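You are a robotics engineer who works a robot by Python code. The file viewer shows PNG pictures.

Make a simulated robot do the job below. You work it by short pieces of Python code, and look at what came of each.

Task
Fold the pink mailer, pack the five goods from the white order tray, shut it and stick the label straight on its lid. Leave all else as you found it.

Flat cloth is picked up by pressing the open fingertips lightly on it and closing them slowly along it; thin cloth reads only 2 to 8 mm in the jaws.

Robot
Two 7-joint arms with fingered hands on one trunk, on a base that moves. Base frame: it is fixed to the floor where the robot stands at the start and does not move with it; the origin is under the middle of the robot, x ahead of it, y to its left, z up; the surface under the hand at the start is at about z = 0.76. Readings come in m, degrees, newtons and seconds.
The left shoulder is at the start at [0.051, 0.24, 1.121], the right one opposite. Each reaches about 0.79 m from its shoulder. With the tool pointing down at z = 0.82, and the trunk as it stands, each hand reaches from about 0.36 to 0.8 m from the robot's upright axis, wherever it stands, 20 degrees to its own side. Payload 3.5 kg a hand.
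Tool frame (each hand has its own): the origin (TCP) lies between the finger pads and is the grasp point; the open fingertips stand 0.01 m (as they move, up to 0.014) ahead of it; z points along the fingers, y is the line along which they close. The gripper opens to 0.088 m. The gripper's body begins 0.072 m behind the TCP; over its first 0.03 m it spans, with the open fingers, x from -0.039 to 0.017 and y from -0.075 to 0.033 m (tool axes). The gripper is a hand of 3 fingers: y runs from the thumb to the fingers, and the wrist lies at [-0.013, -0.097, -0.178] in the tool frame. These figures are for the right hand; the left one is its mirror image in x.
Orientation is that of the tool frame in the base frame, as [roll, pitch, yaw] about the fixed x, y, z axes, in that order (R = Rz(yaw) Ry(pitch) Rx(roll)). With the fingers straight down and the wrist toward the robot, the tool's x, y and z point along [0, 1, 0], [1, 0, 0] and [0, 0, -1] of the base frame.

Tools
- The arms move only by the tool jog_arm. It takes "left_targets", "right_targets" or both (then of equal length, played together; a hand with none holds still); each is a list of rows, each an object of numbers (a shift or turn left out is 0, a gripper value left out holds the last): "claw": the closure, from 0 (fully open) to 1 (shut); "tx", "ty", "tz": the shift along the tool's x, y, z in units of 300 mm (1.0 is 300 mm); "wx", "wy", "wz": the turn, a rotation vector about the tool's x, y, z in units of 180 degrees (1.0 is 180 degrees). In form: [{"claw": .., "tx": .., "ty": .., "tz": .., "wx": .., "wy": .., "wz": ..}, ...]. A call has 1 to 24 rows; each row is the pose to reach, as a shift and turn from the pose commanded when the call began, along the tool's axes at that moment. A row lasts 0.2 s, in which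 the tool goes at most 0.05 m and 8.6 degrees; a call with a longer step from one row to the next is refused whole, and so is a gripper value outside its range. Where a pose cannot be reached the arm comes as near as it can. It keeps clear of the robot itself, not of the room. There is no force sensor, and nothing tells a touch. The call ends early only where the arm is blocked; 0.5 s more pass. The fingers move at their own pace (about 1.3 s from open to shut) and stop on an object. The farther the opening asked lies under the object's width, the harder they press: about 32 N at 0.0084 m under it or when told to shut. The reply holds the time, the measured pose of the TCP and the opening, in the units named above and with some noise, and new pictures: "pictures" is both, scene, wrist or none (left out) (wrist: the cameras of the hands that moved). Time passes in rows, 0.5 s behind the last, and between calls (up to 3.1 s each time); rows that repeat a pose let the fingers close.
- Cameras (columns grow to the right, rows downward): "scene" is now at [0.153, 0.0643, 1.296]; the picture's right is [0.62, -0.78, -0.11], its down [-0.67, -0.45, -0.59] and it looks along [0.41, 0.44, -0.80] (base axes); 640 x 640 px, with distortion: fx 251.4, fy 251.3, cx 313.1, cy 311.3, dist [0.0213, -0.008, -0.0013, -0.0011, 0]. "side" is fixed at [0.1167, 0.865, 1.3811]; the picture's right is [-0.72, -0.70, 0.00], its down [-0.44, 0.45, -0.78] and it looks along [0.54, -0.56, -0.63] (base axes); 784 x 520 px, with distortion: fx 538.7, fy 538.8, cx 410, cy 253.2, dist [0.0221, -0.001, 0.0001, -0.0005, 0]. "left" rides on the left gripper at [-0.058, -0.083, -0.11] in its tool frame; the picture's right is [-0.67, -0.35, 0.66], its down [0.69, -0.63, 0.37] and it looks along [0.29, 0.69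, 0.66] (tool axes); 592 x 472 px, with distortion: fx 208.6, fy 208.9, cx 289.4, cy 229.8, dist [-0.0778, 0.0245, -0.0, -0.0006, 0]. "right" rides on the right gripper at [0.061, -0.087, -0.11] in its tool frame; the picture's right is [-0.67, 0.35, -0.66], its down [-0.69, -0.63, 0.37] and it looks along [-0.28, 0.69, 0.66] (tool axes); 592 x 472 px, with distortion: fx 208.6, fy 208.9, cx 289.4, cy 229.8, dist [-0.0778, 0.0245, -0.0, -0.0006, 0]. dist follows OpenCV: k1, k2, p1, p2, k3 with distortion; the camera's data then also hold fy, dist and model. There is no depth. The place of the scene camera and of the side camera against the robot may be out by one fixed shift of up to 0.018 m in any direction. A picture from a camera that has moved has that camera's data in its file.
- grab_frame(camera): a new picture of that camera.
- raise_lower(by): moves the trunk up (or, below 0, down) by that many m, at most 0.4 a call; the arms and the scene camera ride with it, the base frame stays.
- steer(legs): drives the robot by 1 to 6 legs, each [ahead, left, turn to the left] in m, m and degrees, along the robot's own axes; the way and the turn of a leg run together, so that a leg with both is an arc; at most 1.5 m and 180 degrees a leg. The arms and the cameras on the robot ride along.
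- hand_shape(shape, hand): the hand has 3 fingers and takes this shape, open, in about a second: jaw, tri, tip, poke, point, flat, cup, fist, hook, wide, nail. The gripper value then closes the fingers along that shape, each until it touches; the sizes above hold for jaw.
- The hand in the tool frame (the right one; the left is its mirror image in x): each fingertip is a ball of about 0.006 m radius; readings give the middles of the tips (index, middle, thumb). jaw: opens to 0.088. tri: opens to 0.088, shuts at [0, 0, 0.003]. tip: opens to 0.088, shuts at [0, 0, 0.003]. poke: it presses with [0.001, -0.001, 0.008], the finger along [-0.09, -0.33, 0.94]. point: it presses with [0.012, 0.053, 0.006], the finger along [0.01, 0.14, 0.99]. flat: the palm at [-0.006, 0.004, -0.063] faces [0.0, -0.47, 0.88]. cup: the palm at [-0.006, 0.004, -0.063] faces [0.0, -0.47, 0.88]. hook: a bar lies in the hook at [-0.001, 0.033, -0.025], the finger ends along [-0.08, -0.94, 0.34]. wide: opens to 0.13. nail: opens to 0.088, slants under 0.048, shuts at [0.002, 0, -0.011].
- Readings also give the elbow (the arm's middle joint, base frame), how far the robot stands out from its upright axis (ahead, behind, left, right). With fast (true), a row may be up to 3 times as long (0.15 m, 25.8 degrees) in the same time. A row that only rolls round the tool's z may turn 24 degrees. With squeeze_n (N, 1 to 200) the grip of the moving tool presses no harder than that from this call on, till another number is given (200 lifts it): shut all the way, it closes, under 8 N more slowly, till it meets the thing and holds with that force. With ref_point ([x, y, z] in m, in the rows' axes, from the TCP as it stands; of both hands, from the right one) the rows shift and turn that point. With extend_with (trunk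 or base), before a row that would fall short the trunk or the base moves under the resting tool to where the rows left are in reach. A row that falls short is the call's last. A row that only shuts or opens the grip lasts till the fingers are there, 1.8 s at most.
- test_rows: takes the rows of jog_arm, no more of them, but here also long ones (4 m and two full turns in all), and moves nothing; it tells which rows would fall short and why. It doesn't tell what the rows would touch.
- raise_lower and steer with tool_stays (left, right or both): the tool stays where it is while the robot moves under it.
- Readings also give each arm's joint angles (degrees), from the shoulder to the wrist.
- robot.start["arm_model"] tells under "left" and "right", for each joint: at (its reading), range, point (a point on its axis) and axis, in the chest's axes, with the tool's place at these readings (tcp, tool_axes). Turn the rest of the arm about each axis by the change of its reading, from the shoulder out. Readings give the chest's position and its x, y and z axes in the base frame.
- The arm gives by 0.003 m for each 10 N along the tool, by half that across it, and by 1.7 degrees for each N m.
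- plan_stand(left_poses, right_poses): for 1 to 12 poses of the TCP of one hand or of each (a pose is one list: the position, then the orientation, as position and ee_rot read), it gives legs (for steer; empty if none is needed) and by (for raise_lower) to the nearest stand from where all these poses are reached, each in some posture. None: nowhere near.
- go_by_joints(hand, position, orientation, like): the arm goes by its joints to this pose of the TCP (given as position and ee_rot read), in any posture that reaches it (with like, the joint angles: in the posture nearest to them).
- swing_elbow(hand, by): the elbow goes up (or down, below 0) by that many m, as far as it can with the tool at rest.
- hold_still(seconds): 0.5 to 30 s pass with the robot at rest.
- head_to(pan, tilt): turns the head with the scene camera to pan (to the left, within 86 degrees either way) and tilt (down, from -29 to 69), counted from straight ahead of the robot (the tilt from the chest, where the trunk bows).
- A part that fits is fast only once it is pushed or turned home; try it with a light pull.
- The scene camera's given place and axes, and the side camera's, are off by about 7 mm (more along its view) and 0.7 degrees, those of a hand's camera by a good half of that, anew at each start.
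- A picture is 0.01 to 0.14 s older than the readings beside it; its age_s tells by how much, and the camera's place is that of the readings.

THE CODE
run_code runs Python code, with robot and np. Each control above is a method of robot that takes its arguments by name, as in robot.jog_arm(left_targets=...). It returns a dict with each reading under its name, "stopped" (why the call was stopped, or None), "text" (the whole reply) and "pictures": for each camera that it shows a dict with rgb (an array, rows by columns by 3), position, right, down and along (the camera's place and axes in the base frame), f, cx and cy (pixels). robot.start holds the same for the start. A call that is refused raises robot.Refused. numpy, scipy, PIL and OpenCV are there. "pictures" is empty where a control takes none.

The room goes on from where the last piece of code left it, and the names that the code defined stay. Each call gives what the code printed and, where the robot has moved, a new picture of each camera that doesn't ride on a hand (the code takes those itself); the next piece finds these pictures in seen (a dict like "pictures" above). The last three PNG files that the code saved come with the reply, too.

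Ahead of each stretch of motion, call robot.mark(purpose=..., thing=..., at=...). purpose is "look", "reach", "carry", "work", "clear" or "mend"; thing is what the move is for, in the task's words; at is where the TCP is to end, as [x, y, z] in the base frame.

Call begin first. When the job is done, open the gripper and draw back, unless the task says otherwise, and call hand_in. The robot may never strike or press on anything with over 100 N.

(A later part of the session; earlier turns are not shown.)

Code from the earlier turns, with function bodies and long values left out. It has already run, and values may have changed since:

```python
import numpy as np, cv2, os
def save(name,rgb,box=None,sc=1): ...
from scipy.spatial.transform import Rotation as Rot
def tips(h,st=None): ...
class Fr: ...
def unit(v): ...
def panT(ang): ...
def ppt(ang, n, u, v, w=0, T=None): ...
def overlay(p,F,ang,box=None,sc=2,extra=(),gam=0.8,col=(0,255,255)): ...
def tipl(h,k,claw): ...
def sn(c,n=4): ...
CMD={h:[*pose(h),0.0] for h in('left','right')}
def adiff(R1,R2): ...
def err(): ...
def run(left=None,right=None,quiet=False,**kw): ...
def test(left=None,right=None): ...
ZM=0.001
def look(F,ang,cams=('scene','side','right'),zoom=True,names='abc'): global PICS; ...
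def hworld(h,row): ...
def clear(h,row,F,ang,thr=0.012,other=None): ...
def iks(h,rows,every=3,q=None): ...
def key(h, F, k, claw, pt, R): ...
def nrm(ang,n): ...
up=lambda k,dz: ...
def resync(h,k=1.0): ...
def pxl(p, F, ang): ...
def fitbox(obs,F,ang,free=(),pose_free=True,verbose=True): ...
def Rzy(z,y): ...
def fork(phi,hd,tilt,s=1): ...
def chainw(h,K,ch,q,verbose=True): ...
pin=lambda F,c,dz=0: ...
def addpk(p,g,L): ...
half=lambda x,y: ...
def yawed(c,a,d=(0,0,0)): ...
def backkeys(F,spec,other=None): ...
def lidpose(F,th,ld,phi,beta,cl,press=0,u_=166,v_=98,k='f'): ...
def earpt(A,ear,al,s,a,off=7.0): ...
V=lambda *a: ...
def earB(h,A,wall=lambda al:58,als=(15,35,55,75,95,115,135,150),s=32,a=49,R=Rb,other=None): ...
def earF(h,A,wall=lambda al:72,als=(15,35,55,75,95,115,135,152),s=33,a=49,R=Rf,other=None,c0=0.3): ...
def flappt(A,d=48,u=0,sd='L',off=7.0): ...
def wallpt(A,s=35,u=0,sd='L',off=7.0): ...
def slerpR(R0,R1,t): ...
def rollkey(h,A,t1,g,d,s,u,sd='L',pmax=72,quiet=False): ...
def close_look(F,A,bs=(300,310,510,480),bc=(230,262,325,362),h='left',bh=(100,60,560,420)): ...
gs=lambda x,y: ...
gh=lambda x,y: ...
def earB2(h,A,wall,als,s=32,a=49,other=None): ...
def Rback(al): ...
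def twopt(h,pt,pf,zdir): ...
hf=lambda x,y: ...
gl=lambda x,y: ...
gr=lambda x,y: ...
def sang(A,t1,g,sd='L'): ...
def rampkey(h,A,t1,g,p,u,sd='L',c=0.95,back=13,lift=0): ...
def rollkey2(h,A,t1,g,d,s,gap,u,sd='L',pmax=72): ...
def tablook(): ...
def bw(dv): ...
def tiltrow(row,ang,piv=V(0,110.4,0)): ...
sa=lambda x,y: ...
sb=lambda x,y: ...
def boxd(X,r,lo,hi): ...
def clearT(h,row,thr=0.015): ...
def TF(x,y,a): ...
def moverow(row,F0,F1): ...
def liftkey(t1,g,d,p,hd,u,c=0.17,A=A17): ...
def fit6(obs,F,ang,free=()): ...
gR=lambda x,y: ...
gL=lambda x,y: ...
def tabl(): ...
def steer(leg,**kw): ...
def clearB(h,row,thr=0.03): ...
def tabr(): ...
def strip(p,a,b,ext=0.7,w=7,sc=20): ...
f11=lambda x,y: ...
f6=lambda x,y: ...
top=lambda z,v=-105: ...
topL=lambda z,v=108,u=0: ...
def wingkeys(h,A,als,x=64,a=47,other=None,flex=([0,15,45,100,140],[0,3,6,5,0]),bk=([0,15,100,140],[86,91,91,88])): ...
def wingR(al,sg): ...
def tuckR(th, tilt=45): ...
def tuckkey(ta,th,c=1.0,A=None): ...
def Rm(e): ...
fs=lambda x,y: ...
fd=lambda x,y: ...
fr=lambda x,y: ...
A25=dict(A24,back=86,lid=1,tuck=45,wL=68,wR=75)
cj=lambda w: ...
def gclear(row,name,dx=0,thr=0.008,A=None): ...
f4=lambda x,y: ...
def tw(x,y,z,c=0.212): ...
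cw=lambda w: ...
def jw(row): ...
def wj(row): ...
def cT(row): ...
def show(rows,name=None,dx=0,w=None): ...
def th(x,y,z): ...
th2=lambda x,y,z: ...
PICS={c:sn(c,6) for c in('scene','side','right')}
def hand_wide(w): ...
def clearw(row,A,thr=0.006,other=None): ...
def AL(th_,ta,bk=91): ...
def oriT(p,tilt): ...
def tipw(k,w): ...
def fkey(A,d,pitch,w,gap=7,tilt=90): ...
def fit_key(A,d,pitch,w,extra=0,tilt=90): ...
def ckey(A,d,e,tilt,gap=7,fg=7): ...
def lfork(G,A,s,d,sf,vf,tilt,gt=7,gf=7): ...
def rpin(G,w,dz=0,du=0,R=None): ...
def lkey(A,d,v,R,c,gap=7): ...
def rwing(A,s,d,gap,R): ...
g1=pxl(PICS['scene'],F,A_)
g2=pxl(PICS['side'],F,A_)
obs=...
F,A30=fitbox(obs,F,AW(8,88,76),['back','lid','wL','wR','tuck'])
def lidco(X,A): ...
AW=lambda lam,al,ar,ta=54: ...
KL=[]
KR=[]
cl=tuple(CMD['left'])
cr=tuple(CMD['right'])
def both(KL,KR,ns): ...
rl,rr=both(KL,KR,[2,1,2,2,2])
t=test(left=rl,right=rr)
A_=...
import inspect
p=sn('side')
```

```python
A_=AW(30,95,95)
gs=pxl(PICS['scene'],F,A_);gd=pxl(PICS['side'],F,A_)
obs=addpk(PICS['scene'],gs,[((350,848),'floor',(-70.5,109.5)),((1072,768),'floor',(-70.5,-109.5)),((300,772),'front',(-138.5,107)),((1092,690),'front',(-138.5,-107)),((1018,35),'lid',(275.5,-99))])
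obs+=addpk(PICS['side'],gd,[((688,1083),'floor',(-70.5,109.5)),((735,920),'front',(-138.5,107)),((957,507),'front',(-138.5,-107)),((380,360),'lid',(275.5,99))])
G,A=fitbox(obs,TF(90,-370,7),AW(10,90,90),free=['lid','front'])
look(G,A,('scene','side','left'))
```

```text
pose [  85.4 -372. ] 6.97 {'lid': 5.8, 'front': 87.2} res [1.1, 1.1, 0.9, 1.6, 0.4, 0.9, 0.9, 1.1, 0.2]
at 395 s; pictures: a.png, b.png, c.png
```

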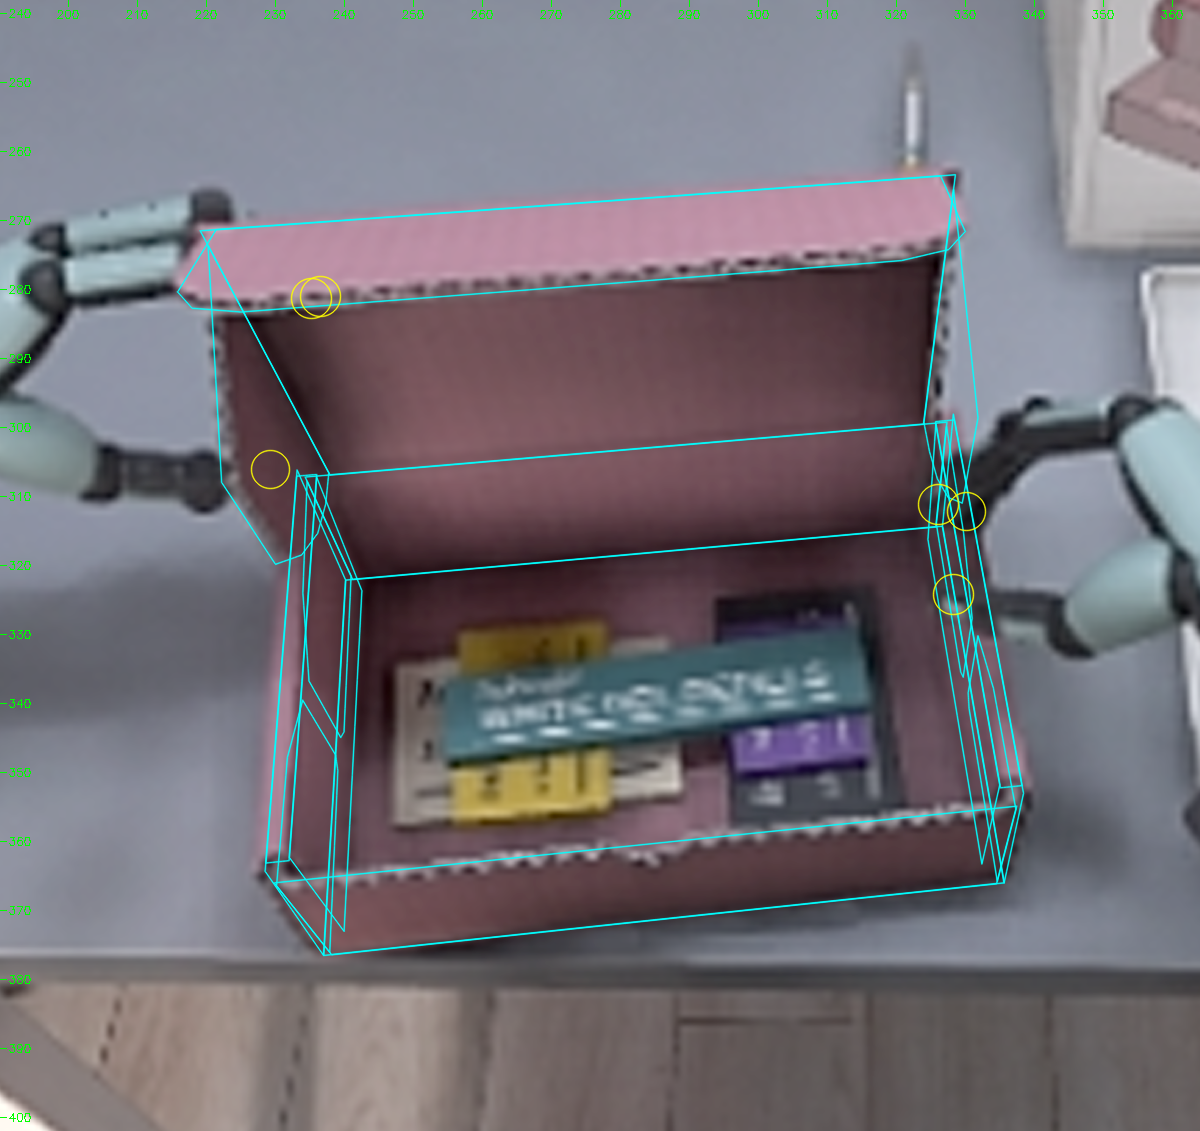

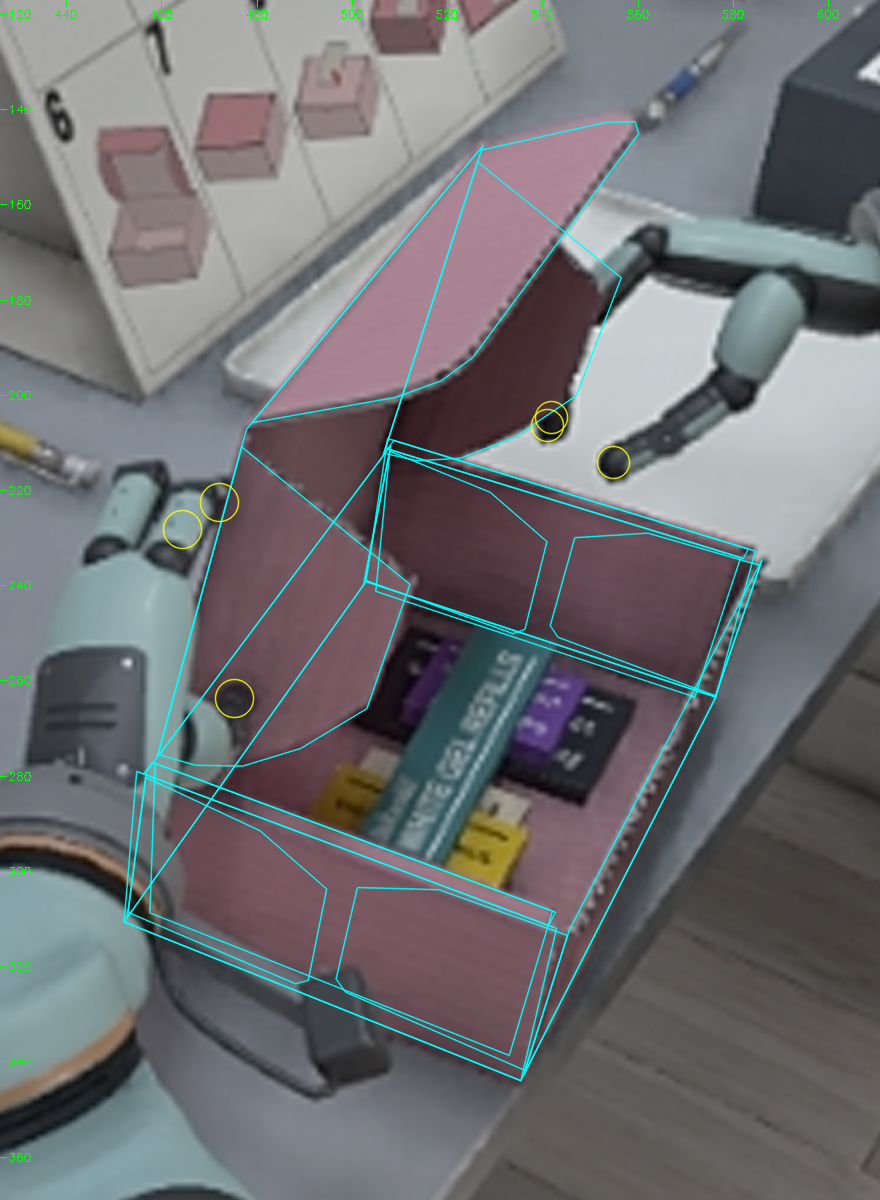

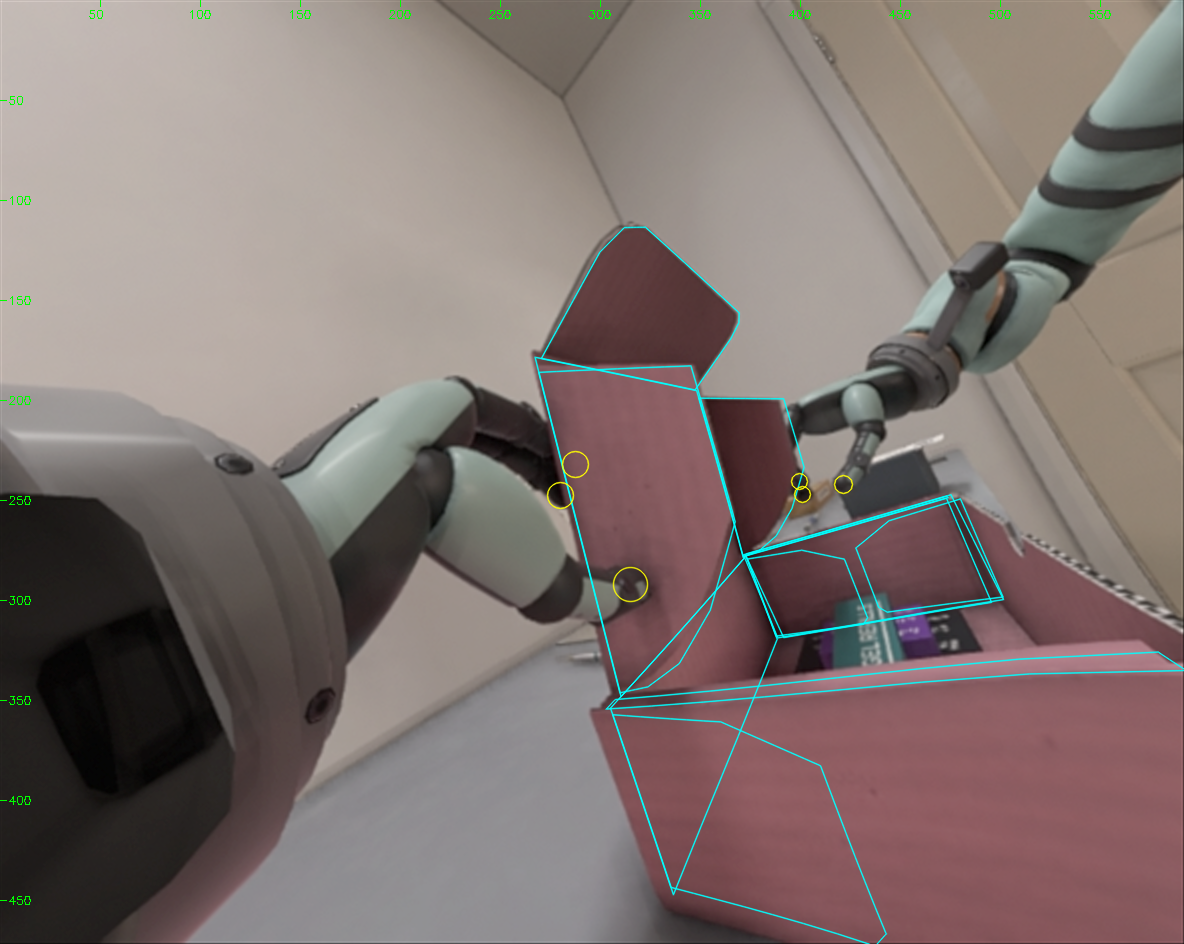

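```python
F=G;B24=G
A=AW(8,90,95)
print('L',lidco(tips('left'),A));print('R',lidco(tips('right'),A))
print(np.round(F.R.T@CMD['left'][1],2),CMD['left'][2]);print(np.round(F.R.T@CMD['right'][1],2),CMD['right'][2]);err()
def lpt(A,s,v,d): return ppt(A,'lid',138.5+s,v,d)
def twokey(h,G,pt,pf_,zd):
    D=pf_-pt;L=np.linalg.norm(D)*1000;c=float(np.clip((99.5-L)/86.5,0,1))
    R=Rzy(zd-np.dot(zd,unit(D))*unit(D),D)
    R=R@Rot.align_vectors([[0,1,0]],[unit(tipl(h,'f',c)-tipl(h,'t',c))])[0].as_matrix()
    return key(h,G,'t',c,pt,R)
def ldir(A,s,v,d): return unit(lpt(A,s,v,d)-lpt(A,0,0,0))
def ltuck(G,A,s=98,d=38,e=22,vf=62,gt=7,gf=7,zd=(-30,-80,-10)):
    pt=ppt(A,'wL',138.5+s,99+d,-gt);pf_=ppt(A,'tuck',275.5+e,vf,-gf)
    return twokey('left',G,pt,pf_,ldir(A,*zd))
zc=F.R.T@CMD['left'][1][:,2];print('z in lid',[round(zc@ldir(A,*e),2) for e in np.eye(3)])
for lam in (8,20,35,50):
    A=AW(lam,92,92,58)
    for zd in ((-30,-80,-10),(-30,-80,-40),(-30,-80,20)):
        k=ltuck(F,A,zd=zd);print(lam,zd,round(k[2],2),np.round(F.R.T@k[1][:,2],2),clear('left',k,F,A,0.012,other=None))
```

```text
L [[ 92.2  79.6  -7.8]
 [ 80.5  85.1 -15.4]
 [ 44.5 105.4  20.7]]
R [[  49.9  -93.3   54.9]
 [  39.3 -103.    53.2]
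 [  41.4  -95.1   80.8]]
[[ 0.92  0.4   0.01]
 [ 0.19 -0.41 -0.89]
 [-0.35  0.82 -0.45]] 0.46216212417160996
[[-0.15  0.94  0.3 ]
 [ 0.69 -0.11  0.71]
 [ 0.71  0.31 -0.64]] 0.8923076923076922
left meas-cmd mm [ 0.6 -1.6  2.1] deg [0.4 0.2 0. ] w 0.0466 q [27, 56, -32, 95, -25, 47, 77]
right meas-cmd mm [-0.4 -1.1 -0.1] deg [ 0.3 -0.   0. ] w 0.0154 q [45, 59, -64, 127, -2, -44, 135]
z in lid [np.float64(-0.45), np.float64(-0.89), np.float64(0.05)]
8 (-30, -80, -10) 0.29 [ 0.11 -0.8  -0.59] mid/lid 11, idx/tuck -2, mid/tuck 2, thb/wL 0
8 (-30, -80, -40) 0.29 [ 0.42 -0.69 -0.59] idx/tuck -3, mid/tuck 3, thb/wL -0
8 (-30, -80, 20) 0.29 [-0.22 -0.83 -0.52] mid/lid 10, idx/tuck -1, mid/tuck 1, thb/wL 0
20 (-30, -80, -10) 0.29 [ 0.23 -0.8  -0.55] mid/lid 11, idx/tuck -2, mid/tuck 2, thb/wL -0
20 (-30, -80, -40) 0.29 [ 0.53 -0.69 -0.49] idx/tuck -3, mid/tuck 3, thb/wL -0
20 (-30, -80, 20) 0.29 [-0.11 -0.83 -0.55] mid/lid 10, idx/tuck -1, mid/tuck 1, thb/wL -0
35 (-30, -80, -10) 0.29 [ 0.36 -0.8  -0.47] mid/lid 11, idx/tuck -2, mid/tuck 2, thb/wL 0
35 (-30, -80, -40) 0.29 [ 0.64 -0.69 -0.33] idx/tuck -3, mid/tuck 3, thb/wL -0
35 (-30, -80, 20) 0.29 [ 0.04 -0.83 -0.56] mid/lid 10, idx/tuck -1, mid/tuck 1, thb/wL -0
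50 (-30, -80, -10) 0.29 [ 0.47 -0.8  -0.36] mid/lid 11, idx/tuck -2, mid/tuck 2, thb/wL -0
50 (-30, -80, -40) 0.29 [ 0.71 -0.69 -0.15] idx/tuck -3, mid/tuck 3, thb/wL 0
50 (-30, -80, 20) 0.29 [ 0.19 -0.83 -0.53] mid/lid 10, idx/tuck -1, mid/tuck 1, thb/wL 0
at 395 s; pictures: none, as the robot has not moved
```

```python
A=AW(8,90,97)
look(F,A,('right',),names='a')
p=sn('left');save('b.png',overlay(p,F,A,(330,160,470,300),8,[(t,0.006) for t in tips('right')]))
p=sn('side');save('c.png',overlay(p,F,A,(495,135,605,245),10,[(t,0.006) for t in tips('right')]))
```

```text
at 395 s; pictures: a.png, b.png, c.png
```

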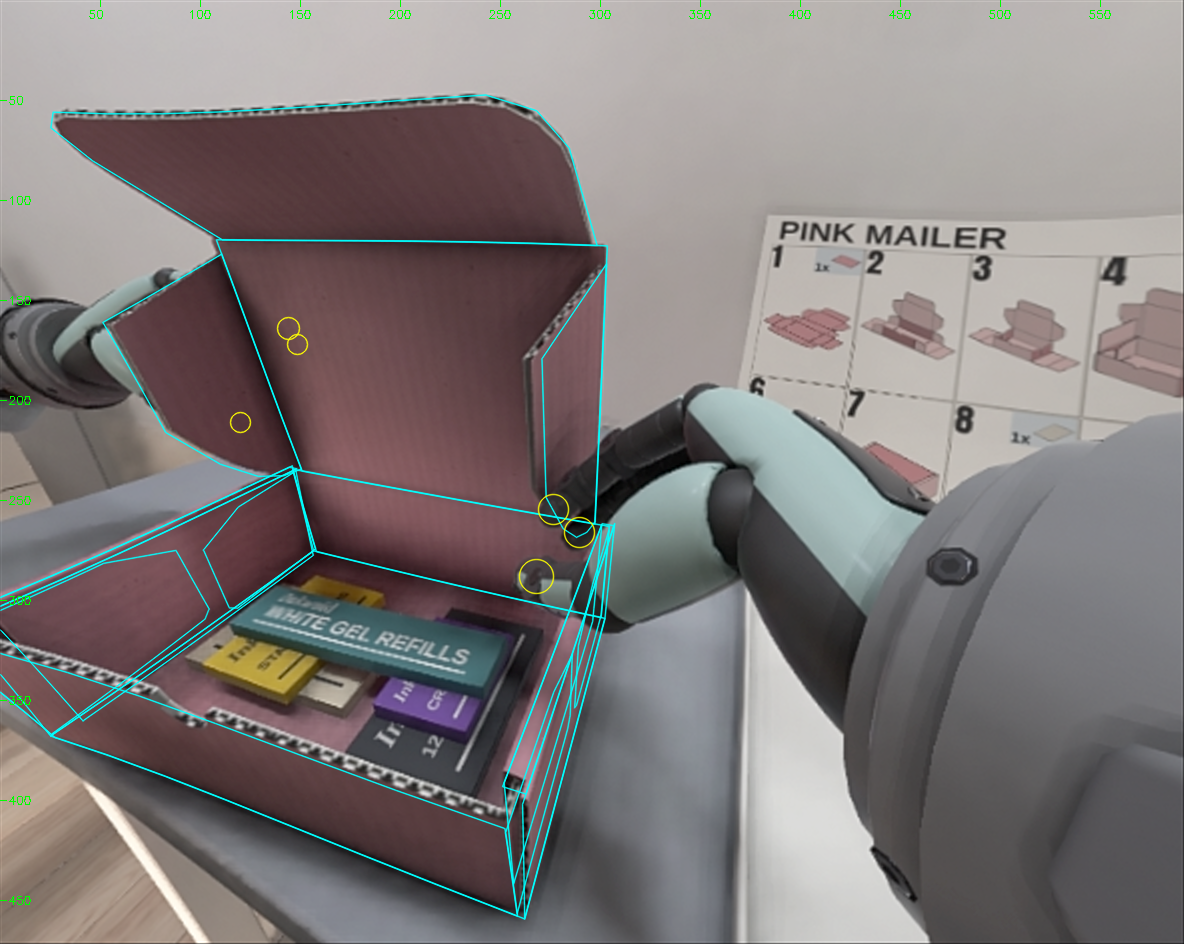

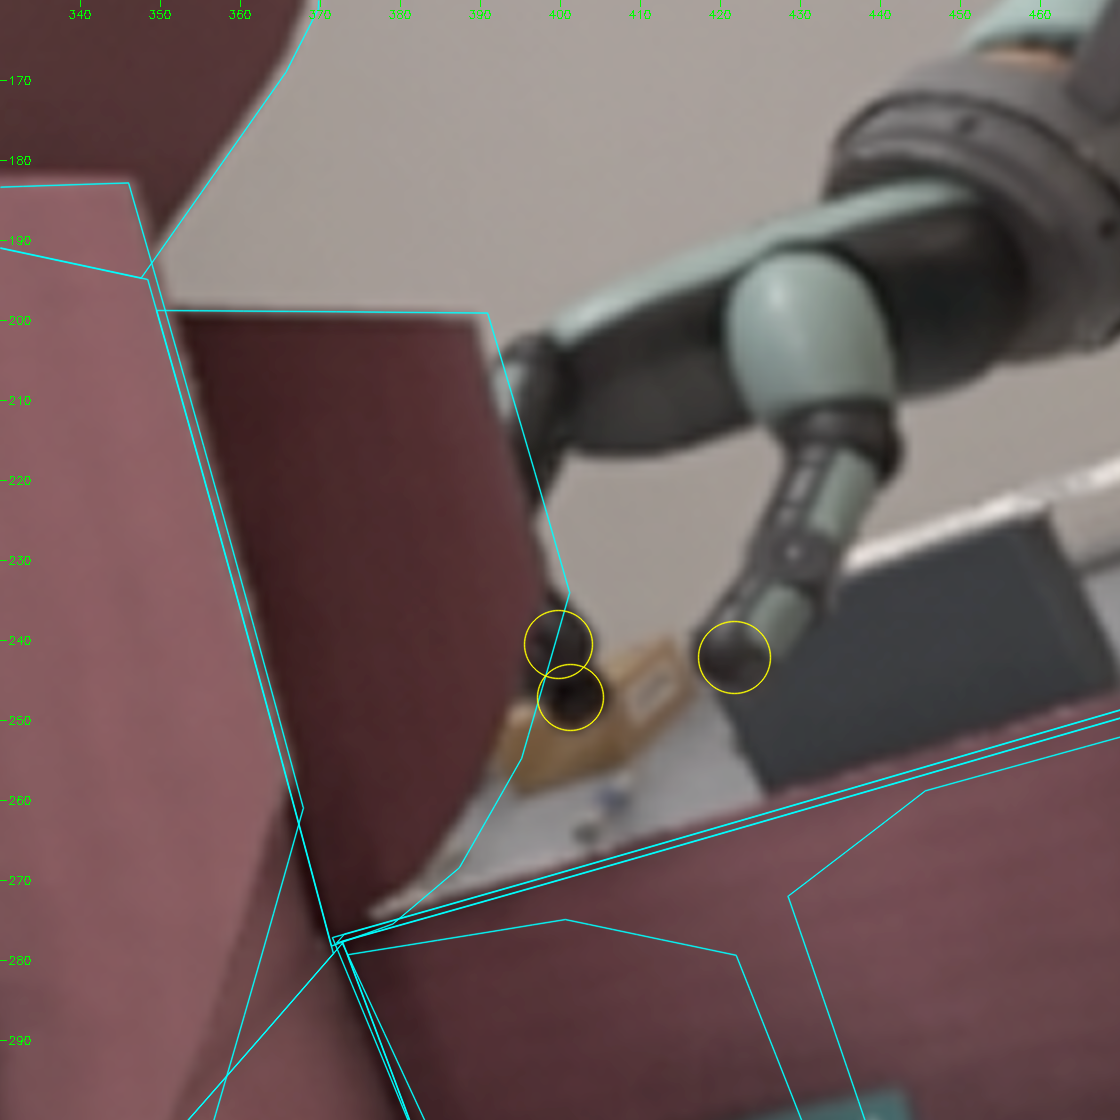

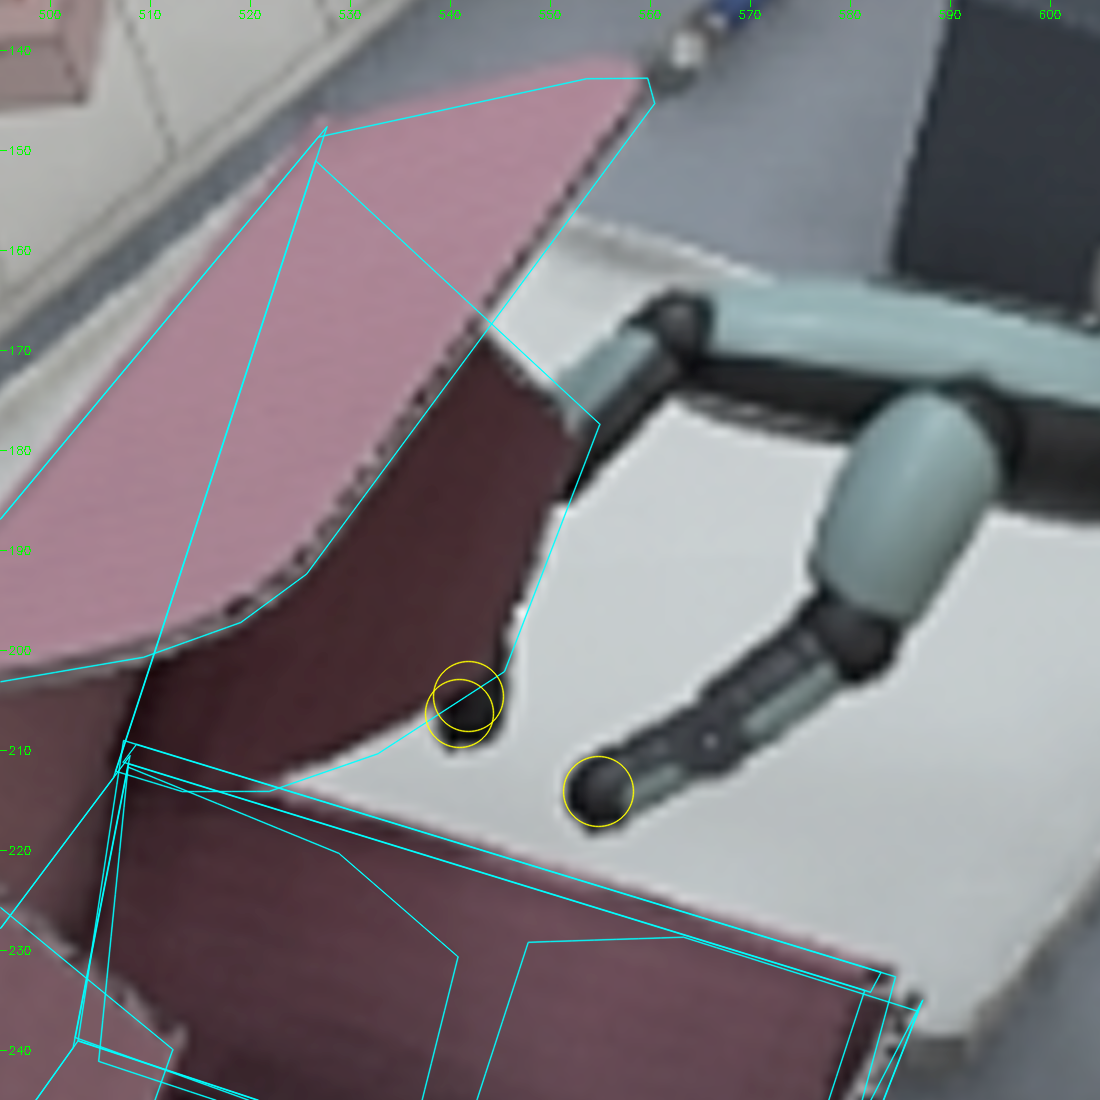

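```python
RW=oriT(18,42);cR=cw(14)
A0=AW(7,91,102,54)
KL=[twokey('left',F,ppt(A0,'wL',138.5+72,99+29,-7),lpt(A0,122,73,-17),ldir(A0,-40,-85,8)),
    twokey('left',F,ppt(A0,'wL',138.5+95,99+37,-7),ppt(A0,'tuck',275.5+8,63,-17),ldir(A0,-35,-80,12)),
    ltuck(F,AW(7,91,93,54),e=23,gf=9,zd=(-35,-80,15)),
    ltuck(F,AW(15,92,93,58),e=22,gf=8,zd=(-35,-80,20)),
    ltuck(F,AW(24,92,93,61),e=21,gf=8,zd=(-35,-80,25))]
AS=[AW(7,91,97),AW(7,91,94),AW(7,91,93),AW(15,92,93,58),AW(24,92,93,61)]
KR=[rwing(AS[0],68,46,7,RW),rwing(AS[1],85,41,7,RW),rwing(AS[2],90,40,7,RW),rwing(AS[3],90,40,7,RW),rwing(AS[4],90,40,7,RW)]
for l_,r_,A in zip(KL,KR,AS):
    print(round(l_[2],2),np.round(F.l(l_[0])*1000),clear('left',l_,F,A,0.012),'|',np.round(F.l(r_[0])*1000),clearw(r_,A,0.012,other=l_))
L,R_=both(KL,KR,[2,2,2,3,3])
test(L,R_);iks('left',L,4);iks('right',R_,4)
```

```text
0.28 [ 50.  91. 166.] idx/lid 4, idx/tuck 4, idx/wL 7, thb/wL -0 | [   2. -106.  125.] idx/wR 0, mid/wR 9, thb/wR 10
0.18 [ 36.  86. 193.] mid/lid 11, idx/tuck 9, mid/tuck 11, thb/wL -0 | [   5. -109.  143.] idx/wR -0, mid/wR 9, thb/wR 7
0.25 [ 26.  85. 194.] idx/tuck 0, mid/tuck 4, thb/wL 0 | [   6. -109.  148.] idx/wR -0, mid/wR 9, thb/wR 6
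0.28 [  9.  85. 186.] mid/lid 11, idx/tuck -0, mid/tuck 2, thb/wL -0 | [  -5. -109.  140.] idx/wR 0, mid/wR 9, thb/wR 6
0.29 [ -8.  85. 175.] mid/lid 10, idx/tuck 0, mid/tuck 2, thb/wL 0 | [ -17. -109.  129.] idx/wR -0, mid/wR 9, thb/wR 6
every row is in reach
left fingertips at the last pose, as now bent (base frame): [[0.424, 0.295, 0.964], [0.436, 0.301, 0.957], [0.421, 0.33, 0.914]]
right fingertips at the last pose, as now bent (base frame): [[0.473, 0.135, 0.895], [0.479, 0.127, 0.886], [0.451, 0.125, 0.884]]
  ik 0 0.0 [29, 58, -33, 98, -23, 45, 83]
  ik 4 0.0 [36, 63, -36, 100, -27, 52, 84]
  ik 8 0.1 [35, 63, -35, 101, -33, 59, 74]
  ik 11 0.1 [33, 63, -35, 103, -35, 61, 67]
  ik 0 0.0 [49, 61, -65, 126, 1, -38, 133]
  ik 4 0.0 [55, 66, -67, 127, 6, -32, 131]
  ik 8 0.1 [53, 66, -66, 128, 4, -33, 132]
  ik 11 0.1 [50, 66, -66, 129, 1, -33, 132]
at 395 s; pictures: scene, side
```

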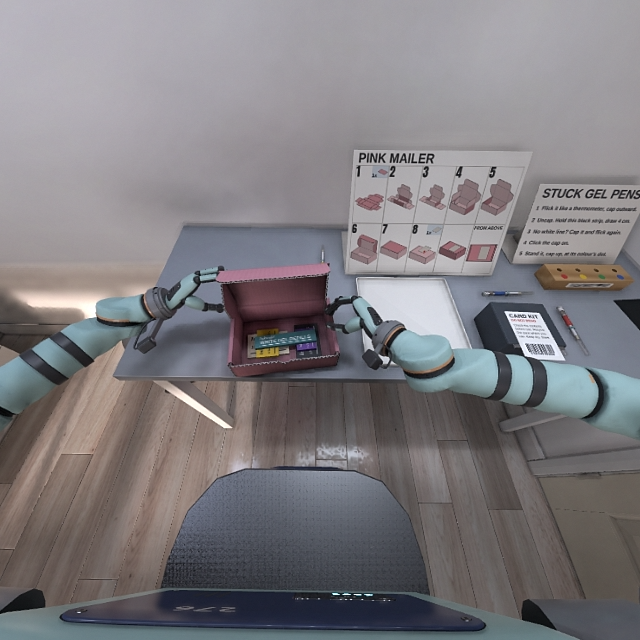

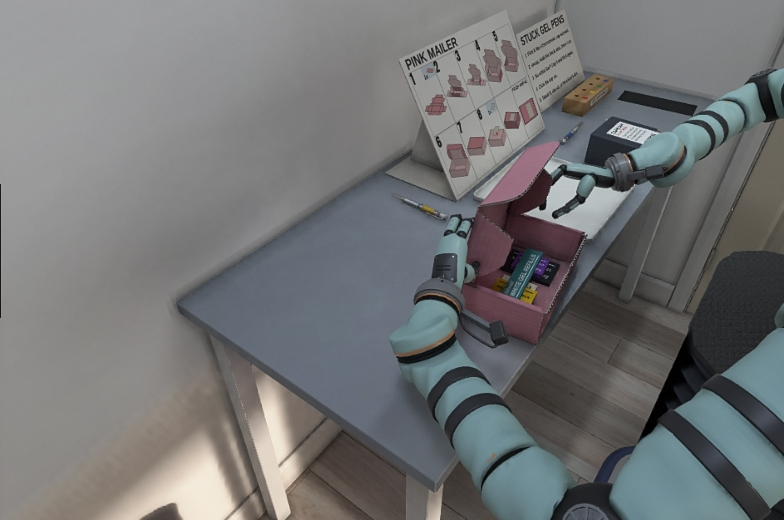

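```python
KL[0]=twokey('left',F,ppt(A0,'wL',138.5+70,99+29,-7),lpt(A0,120,73,-21),ldir(A0,-40,-85,8))
L,R_=both(KL,KR,[2,2,2,3,3])
robot.mark(purpose='work',thing='mailer lid: press down with wings tucked in',at=[float(x) for x in L[-1][0]])
run(left=L,right=R_)
A=AS[-1];look(F,A,('scene','side','right'))
```

```text
t 399.0 rows 12
left meas-cmd mm [ 1.  -1.3  2.1] deg [-0.1  0.1  0.1] w 0.0625 q [34, 63, -35, 104, -34, 60, 67]
right meas-cmd mm [ 1.4 -0.7 -0. ] deg [ 0.2 -0.3 -0.2] w 0.0148 q [49, 66, -66, 130, 0, -33, 133]
at 399 s; pictures: scene, side, a.png, b.png, c.png
```

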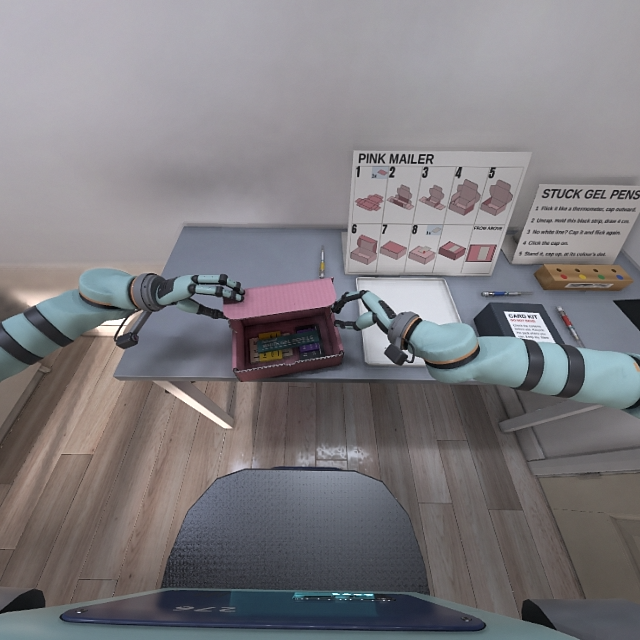

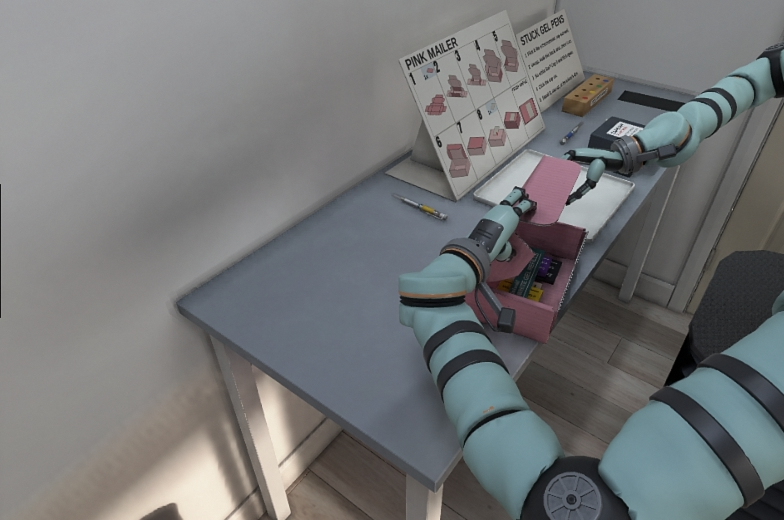

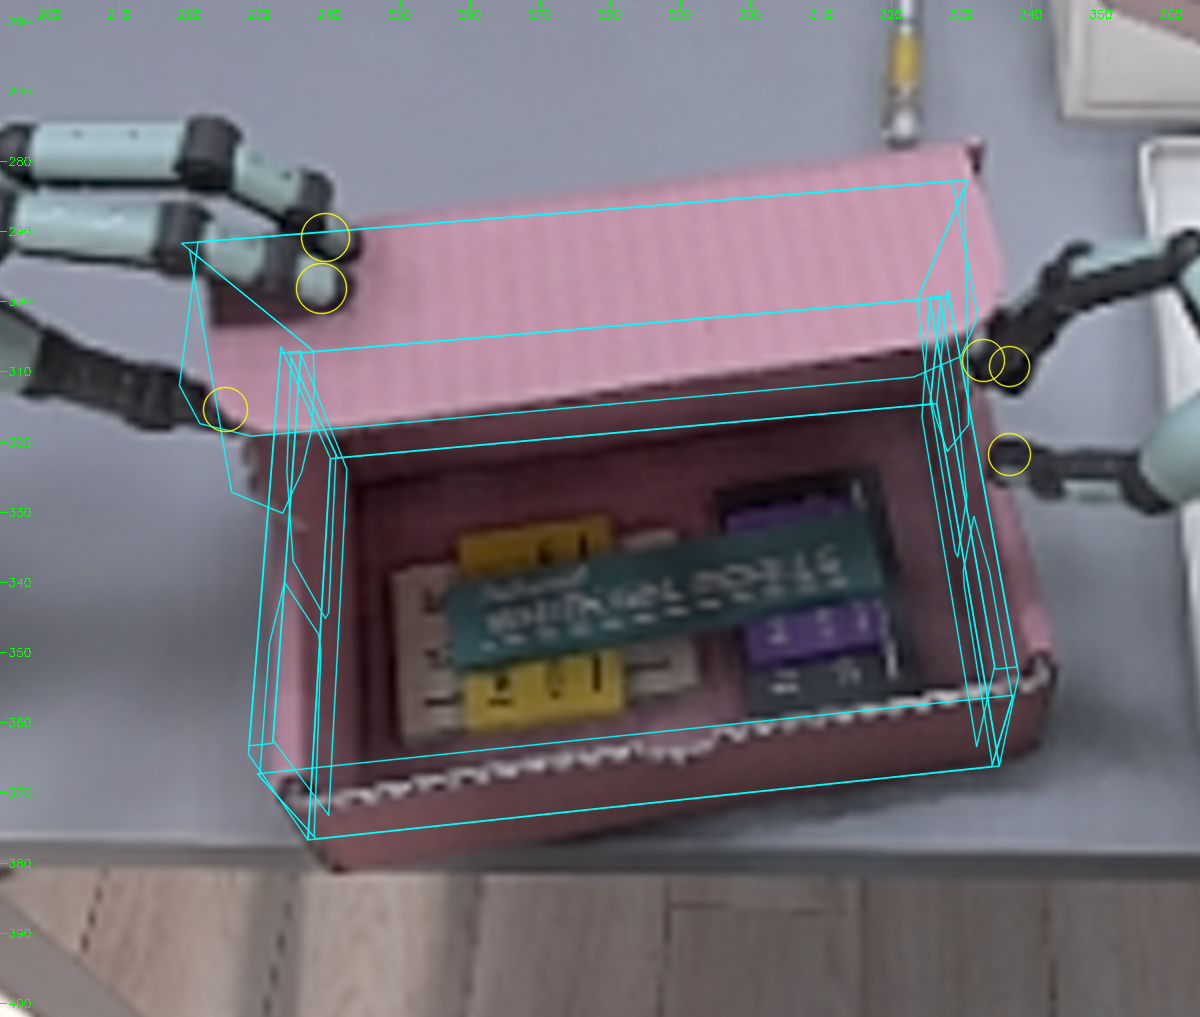

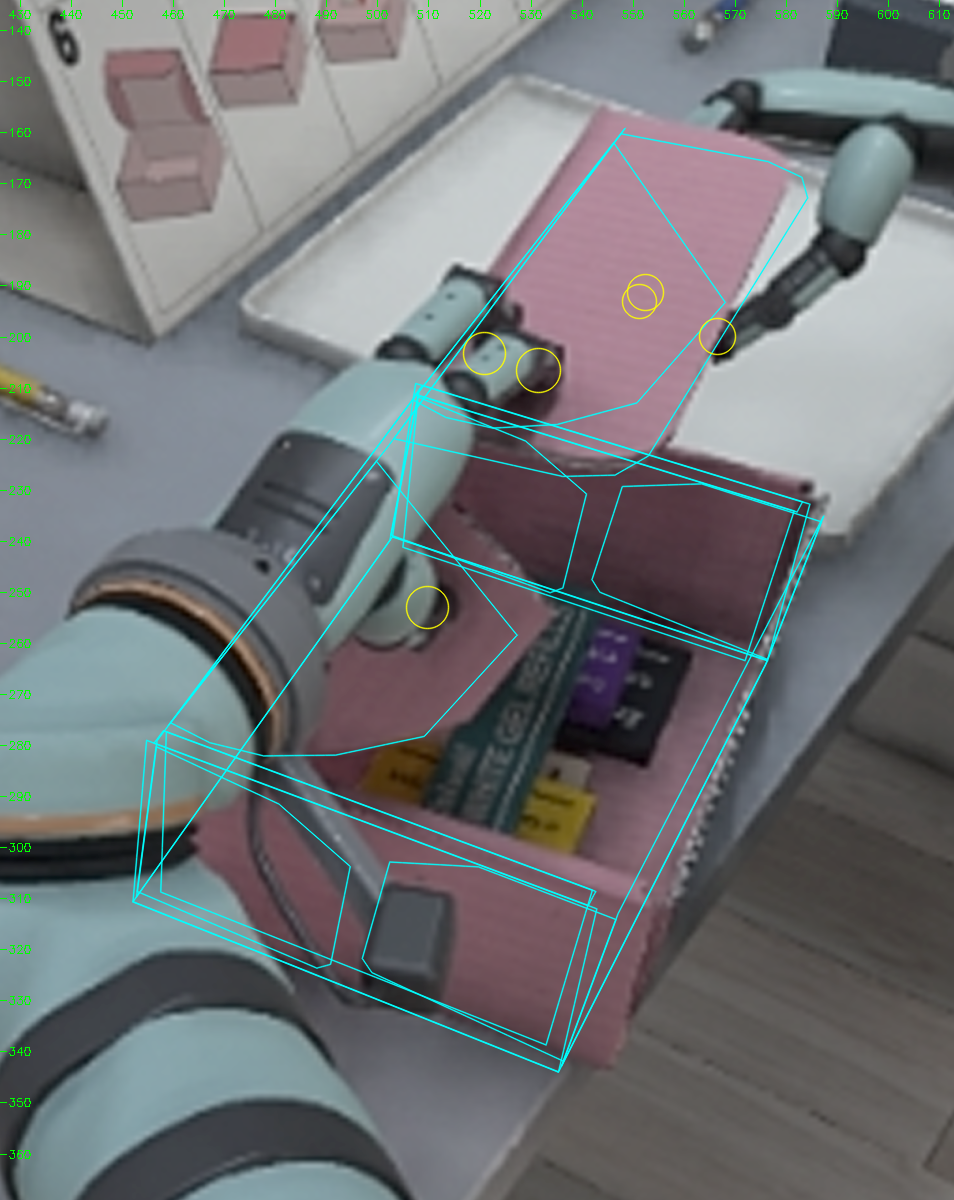

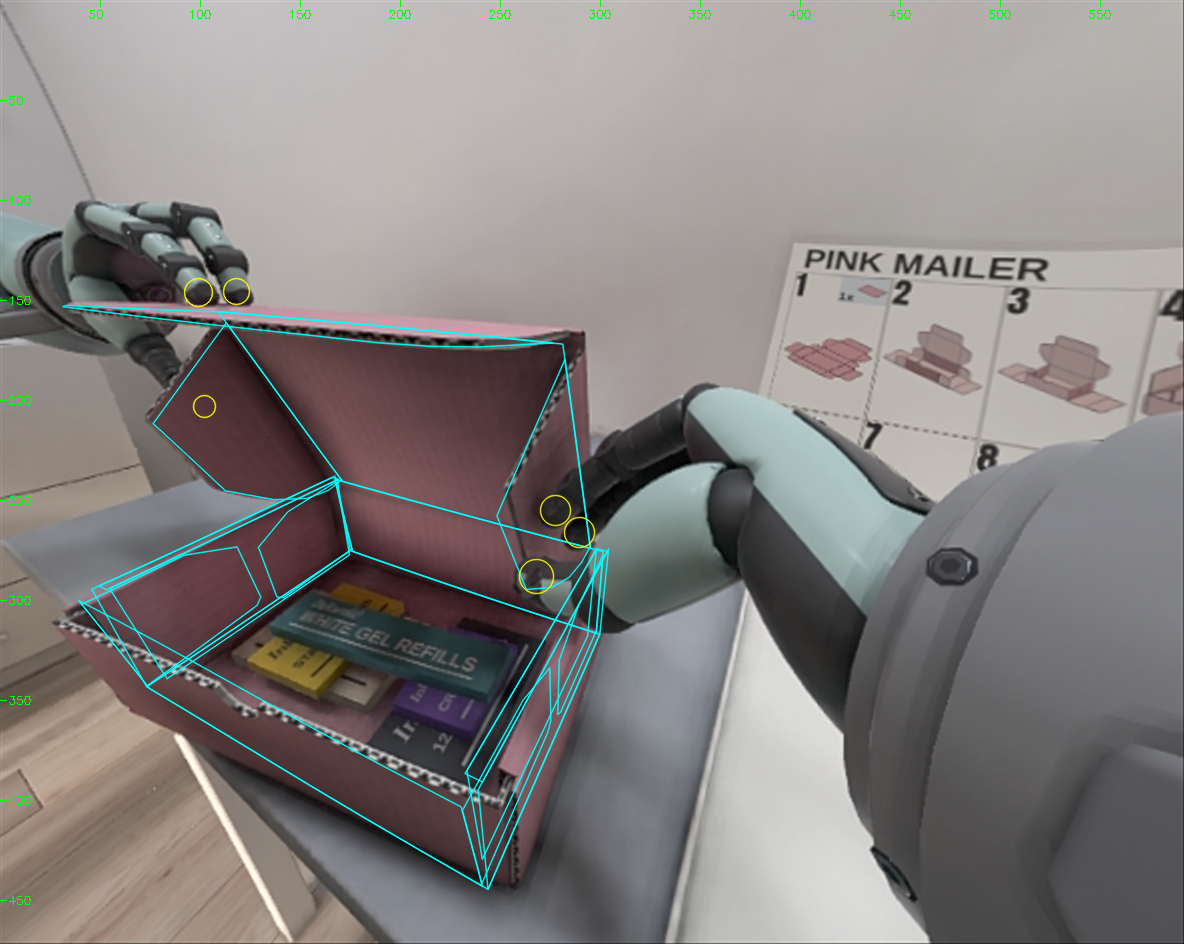

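```python
gs=pxl(PICS['scene'],F,A);gd=pxl(PICS['side'],F,A)
obs=addpk(PICS['scene'],gs,[((335,872),'floor',(-70.5,109.5)),((1040,745),'floor',(-70.5,-109.5)),((295,803),'front',(-138.5,107)),((1048,680),'front',(-138.5,-107)),((980,143),'lid',(275.5,-99))])
obs+=addpk(PICS['side'],gd,[((612,1068),'floor',(-70.5,109.5)),((662,910),'front',(-138.5,107)),((826,497),'front',(-138.5,-107)),((602,108),'lid',(275.5,-99))])
obs+=addpk(PICS['right'],hf,[((516,886),'floor',(-70.5,-109.5)),((506,803),'front',(-138.5,-107)),((55,622),'front',(-138.5,107)),((582,332),'lid',(275.5,-99)),((226,320),'lid',(275.5,99)),((148,414),'wL',(248,158.5)),((510,487),'wR',(248,-158.5)),((524,558),'wR',(197,-158.5)),((130,708),'floor',(-70.5,109.5))])
o,R,A1=fit6(obs,F,A,free=['lid','wL','wR','front'])
G,A1=fitbox(obs,F,A,free=['lid','wL','wR','front'])
look(G,A1,('scene','left','right'))
```

```text
d [-3.5 -5.7 -0.5 -0.3  1.5  3.9] {'lid': 19.1, 'wL': 89.3, 'wR': 101.3, 'front': 84.0} res [0.7, 1.6, 0.2, 0.7, 1.7, 1.6, 1.9, 1.2, 3.4, 0.3, 4.3, 0.2, 1.5, 5.5, 1.4, 1.5, 5.0, 1.2]
pose [  82.8 -377.5] 11.06 {'lid': 18.3, 'wL': 94.4, 'wR': 100.5, 'front': 85.6} res [0.7, 1.9, 0.1, 0.7, 1.1, 1.5, 1.5, 1.8, 1.7, 0.1, 3.6, 0.9, 0.5, 7.5, 1.2, 1.4, 5.4, 1.6]
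at 399 s; pictures: a.png, b.png, c.png
```

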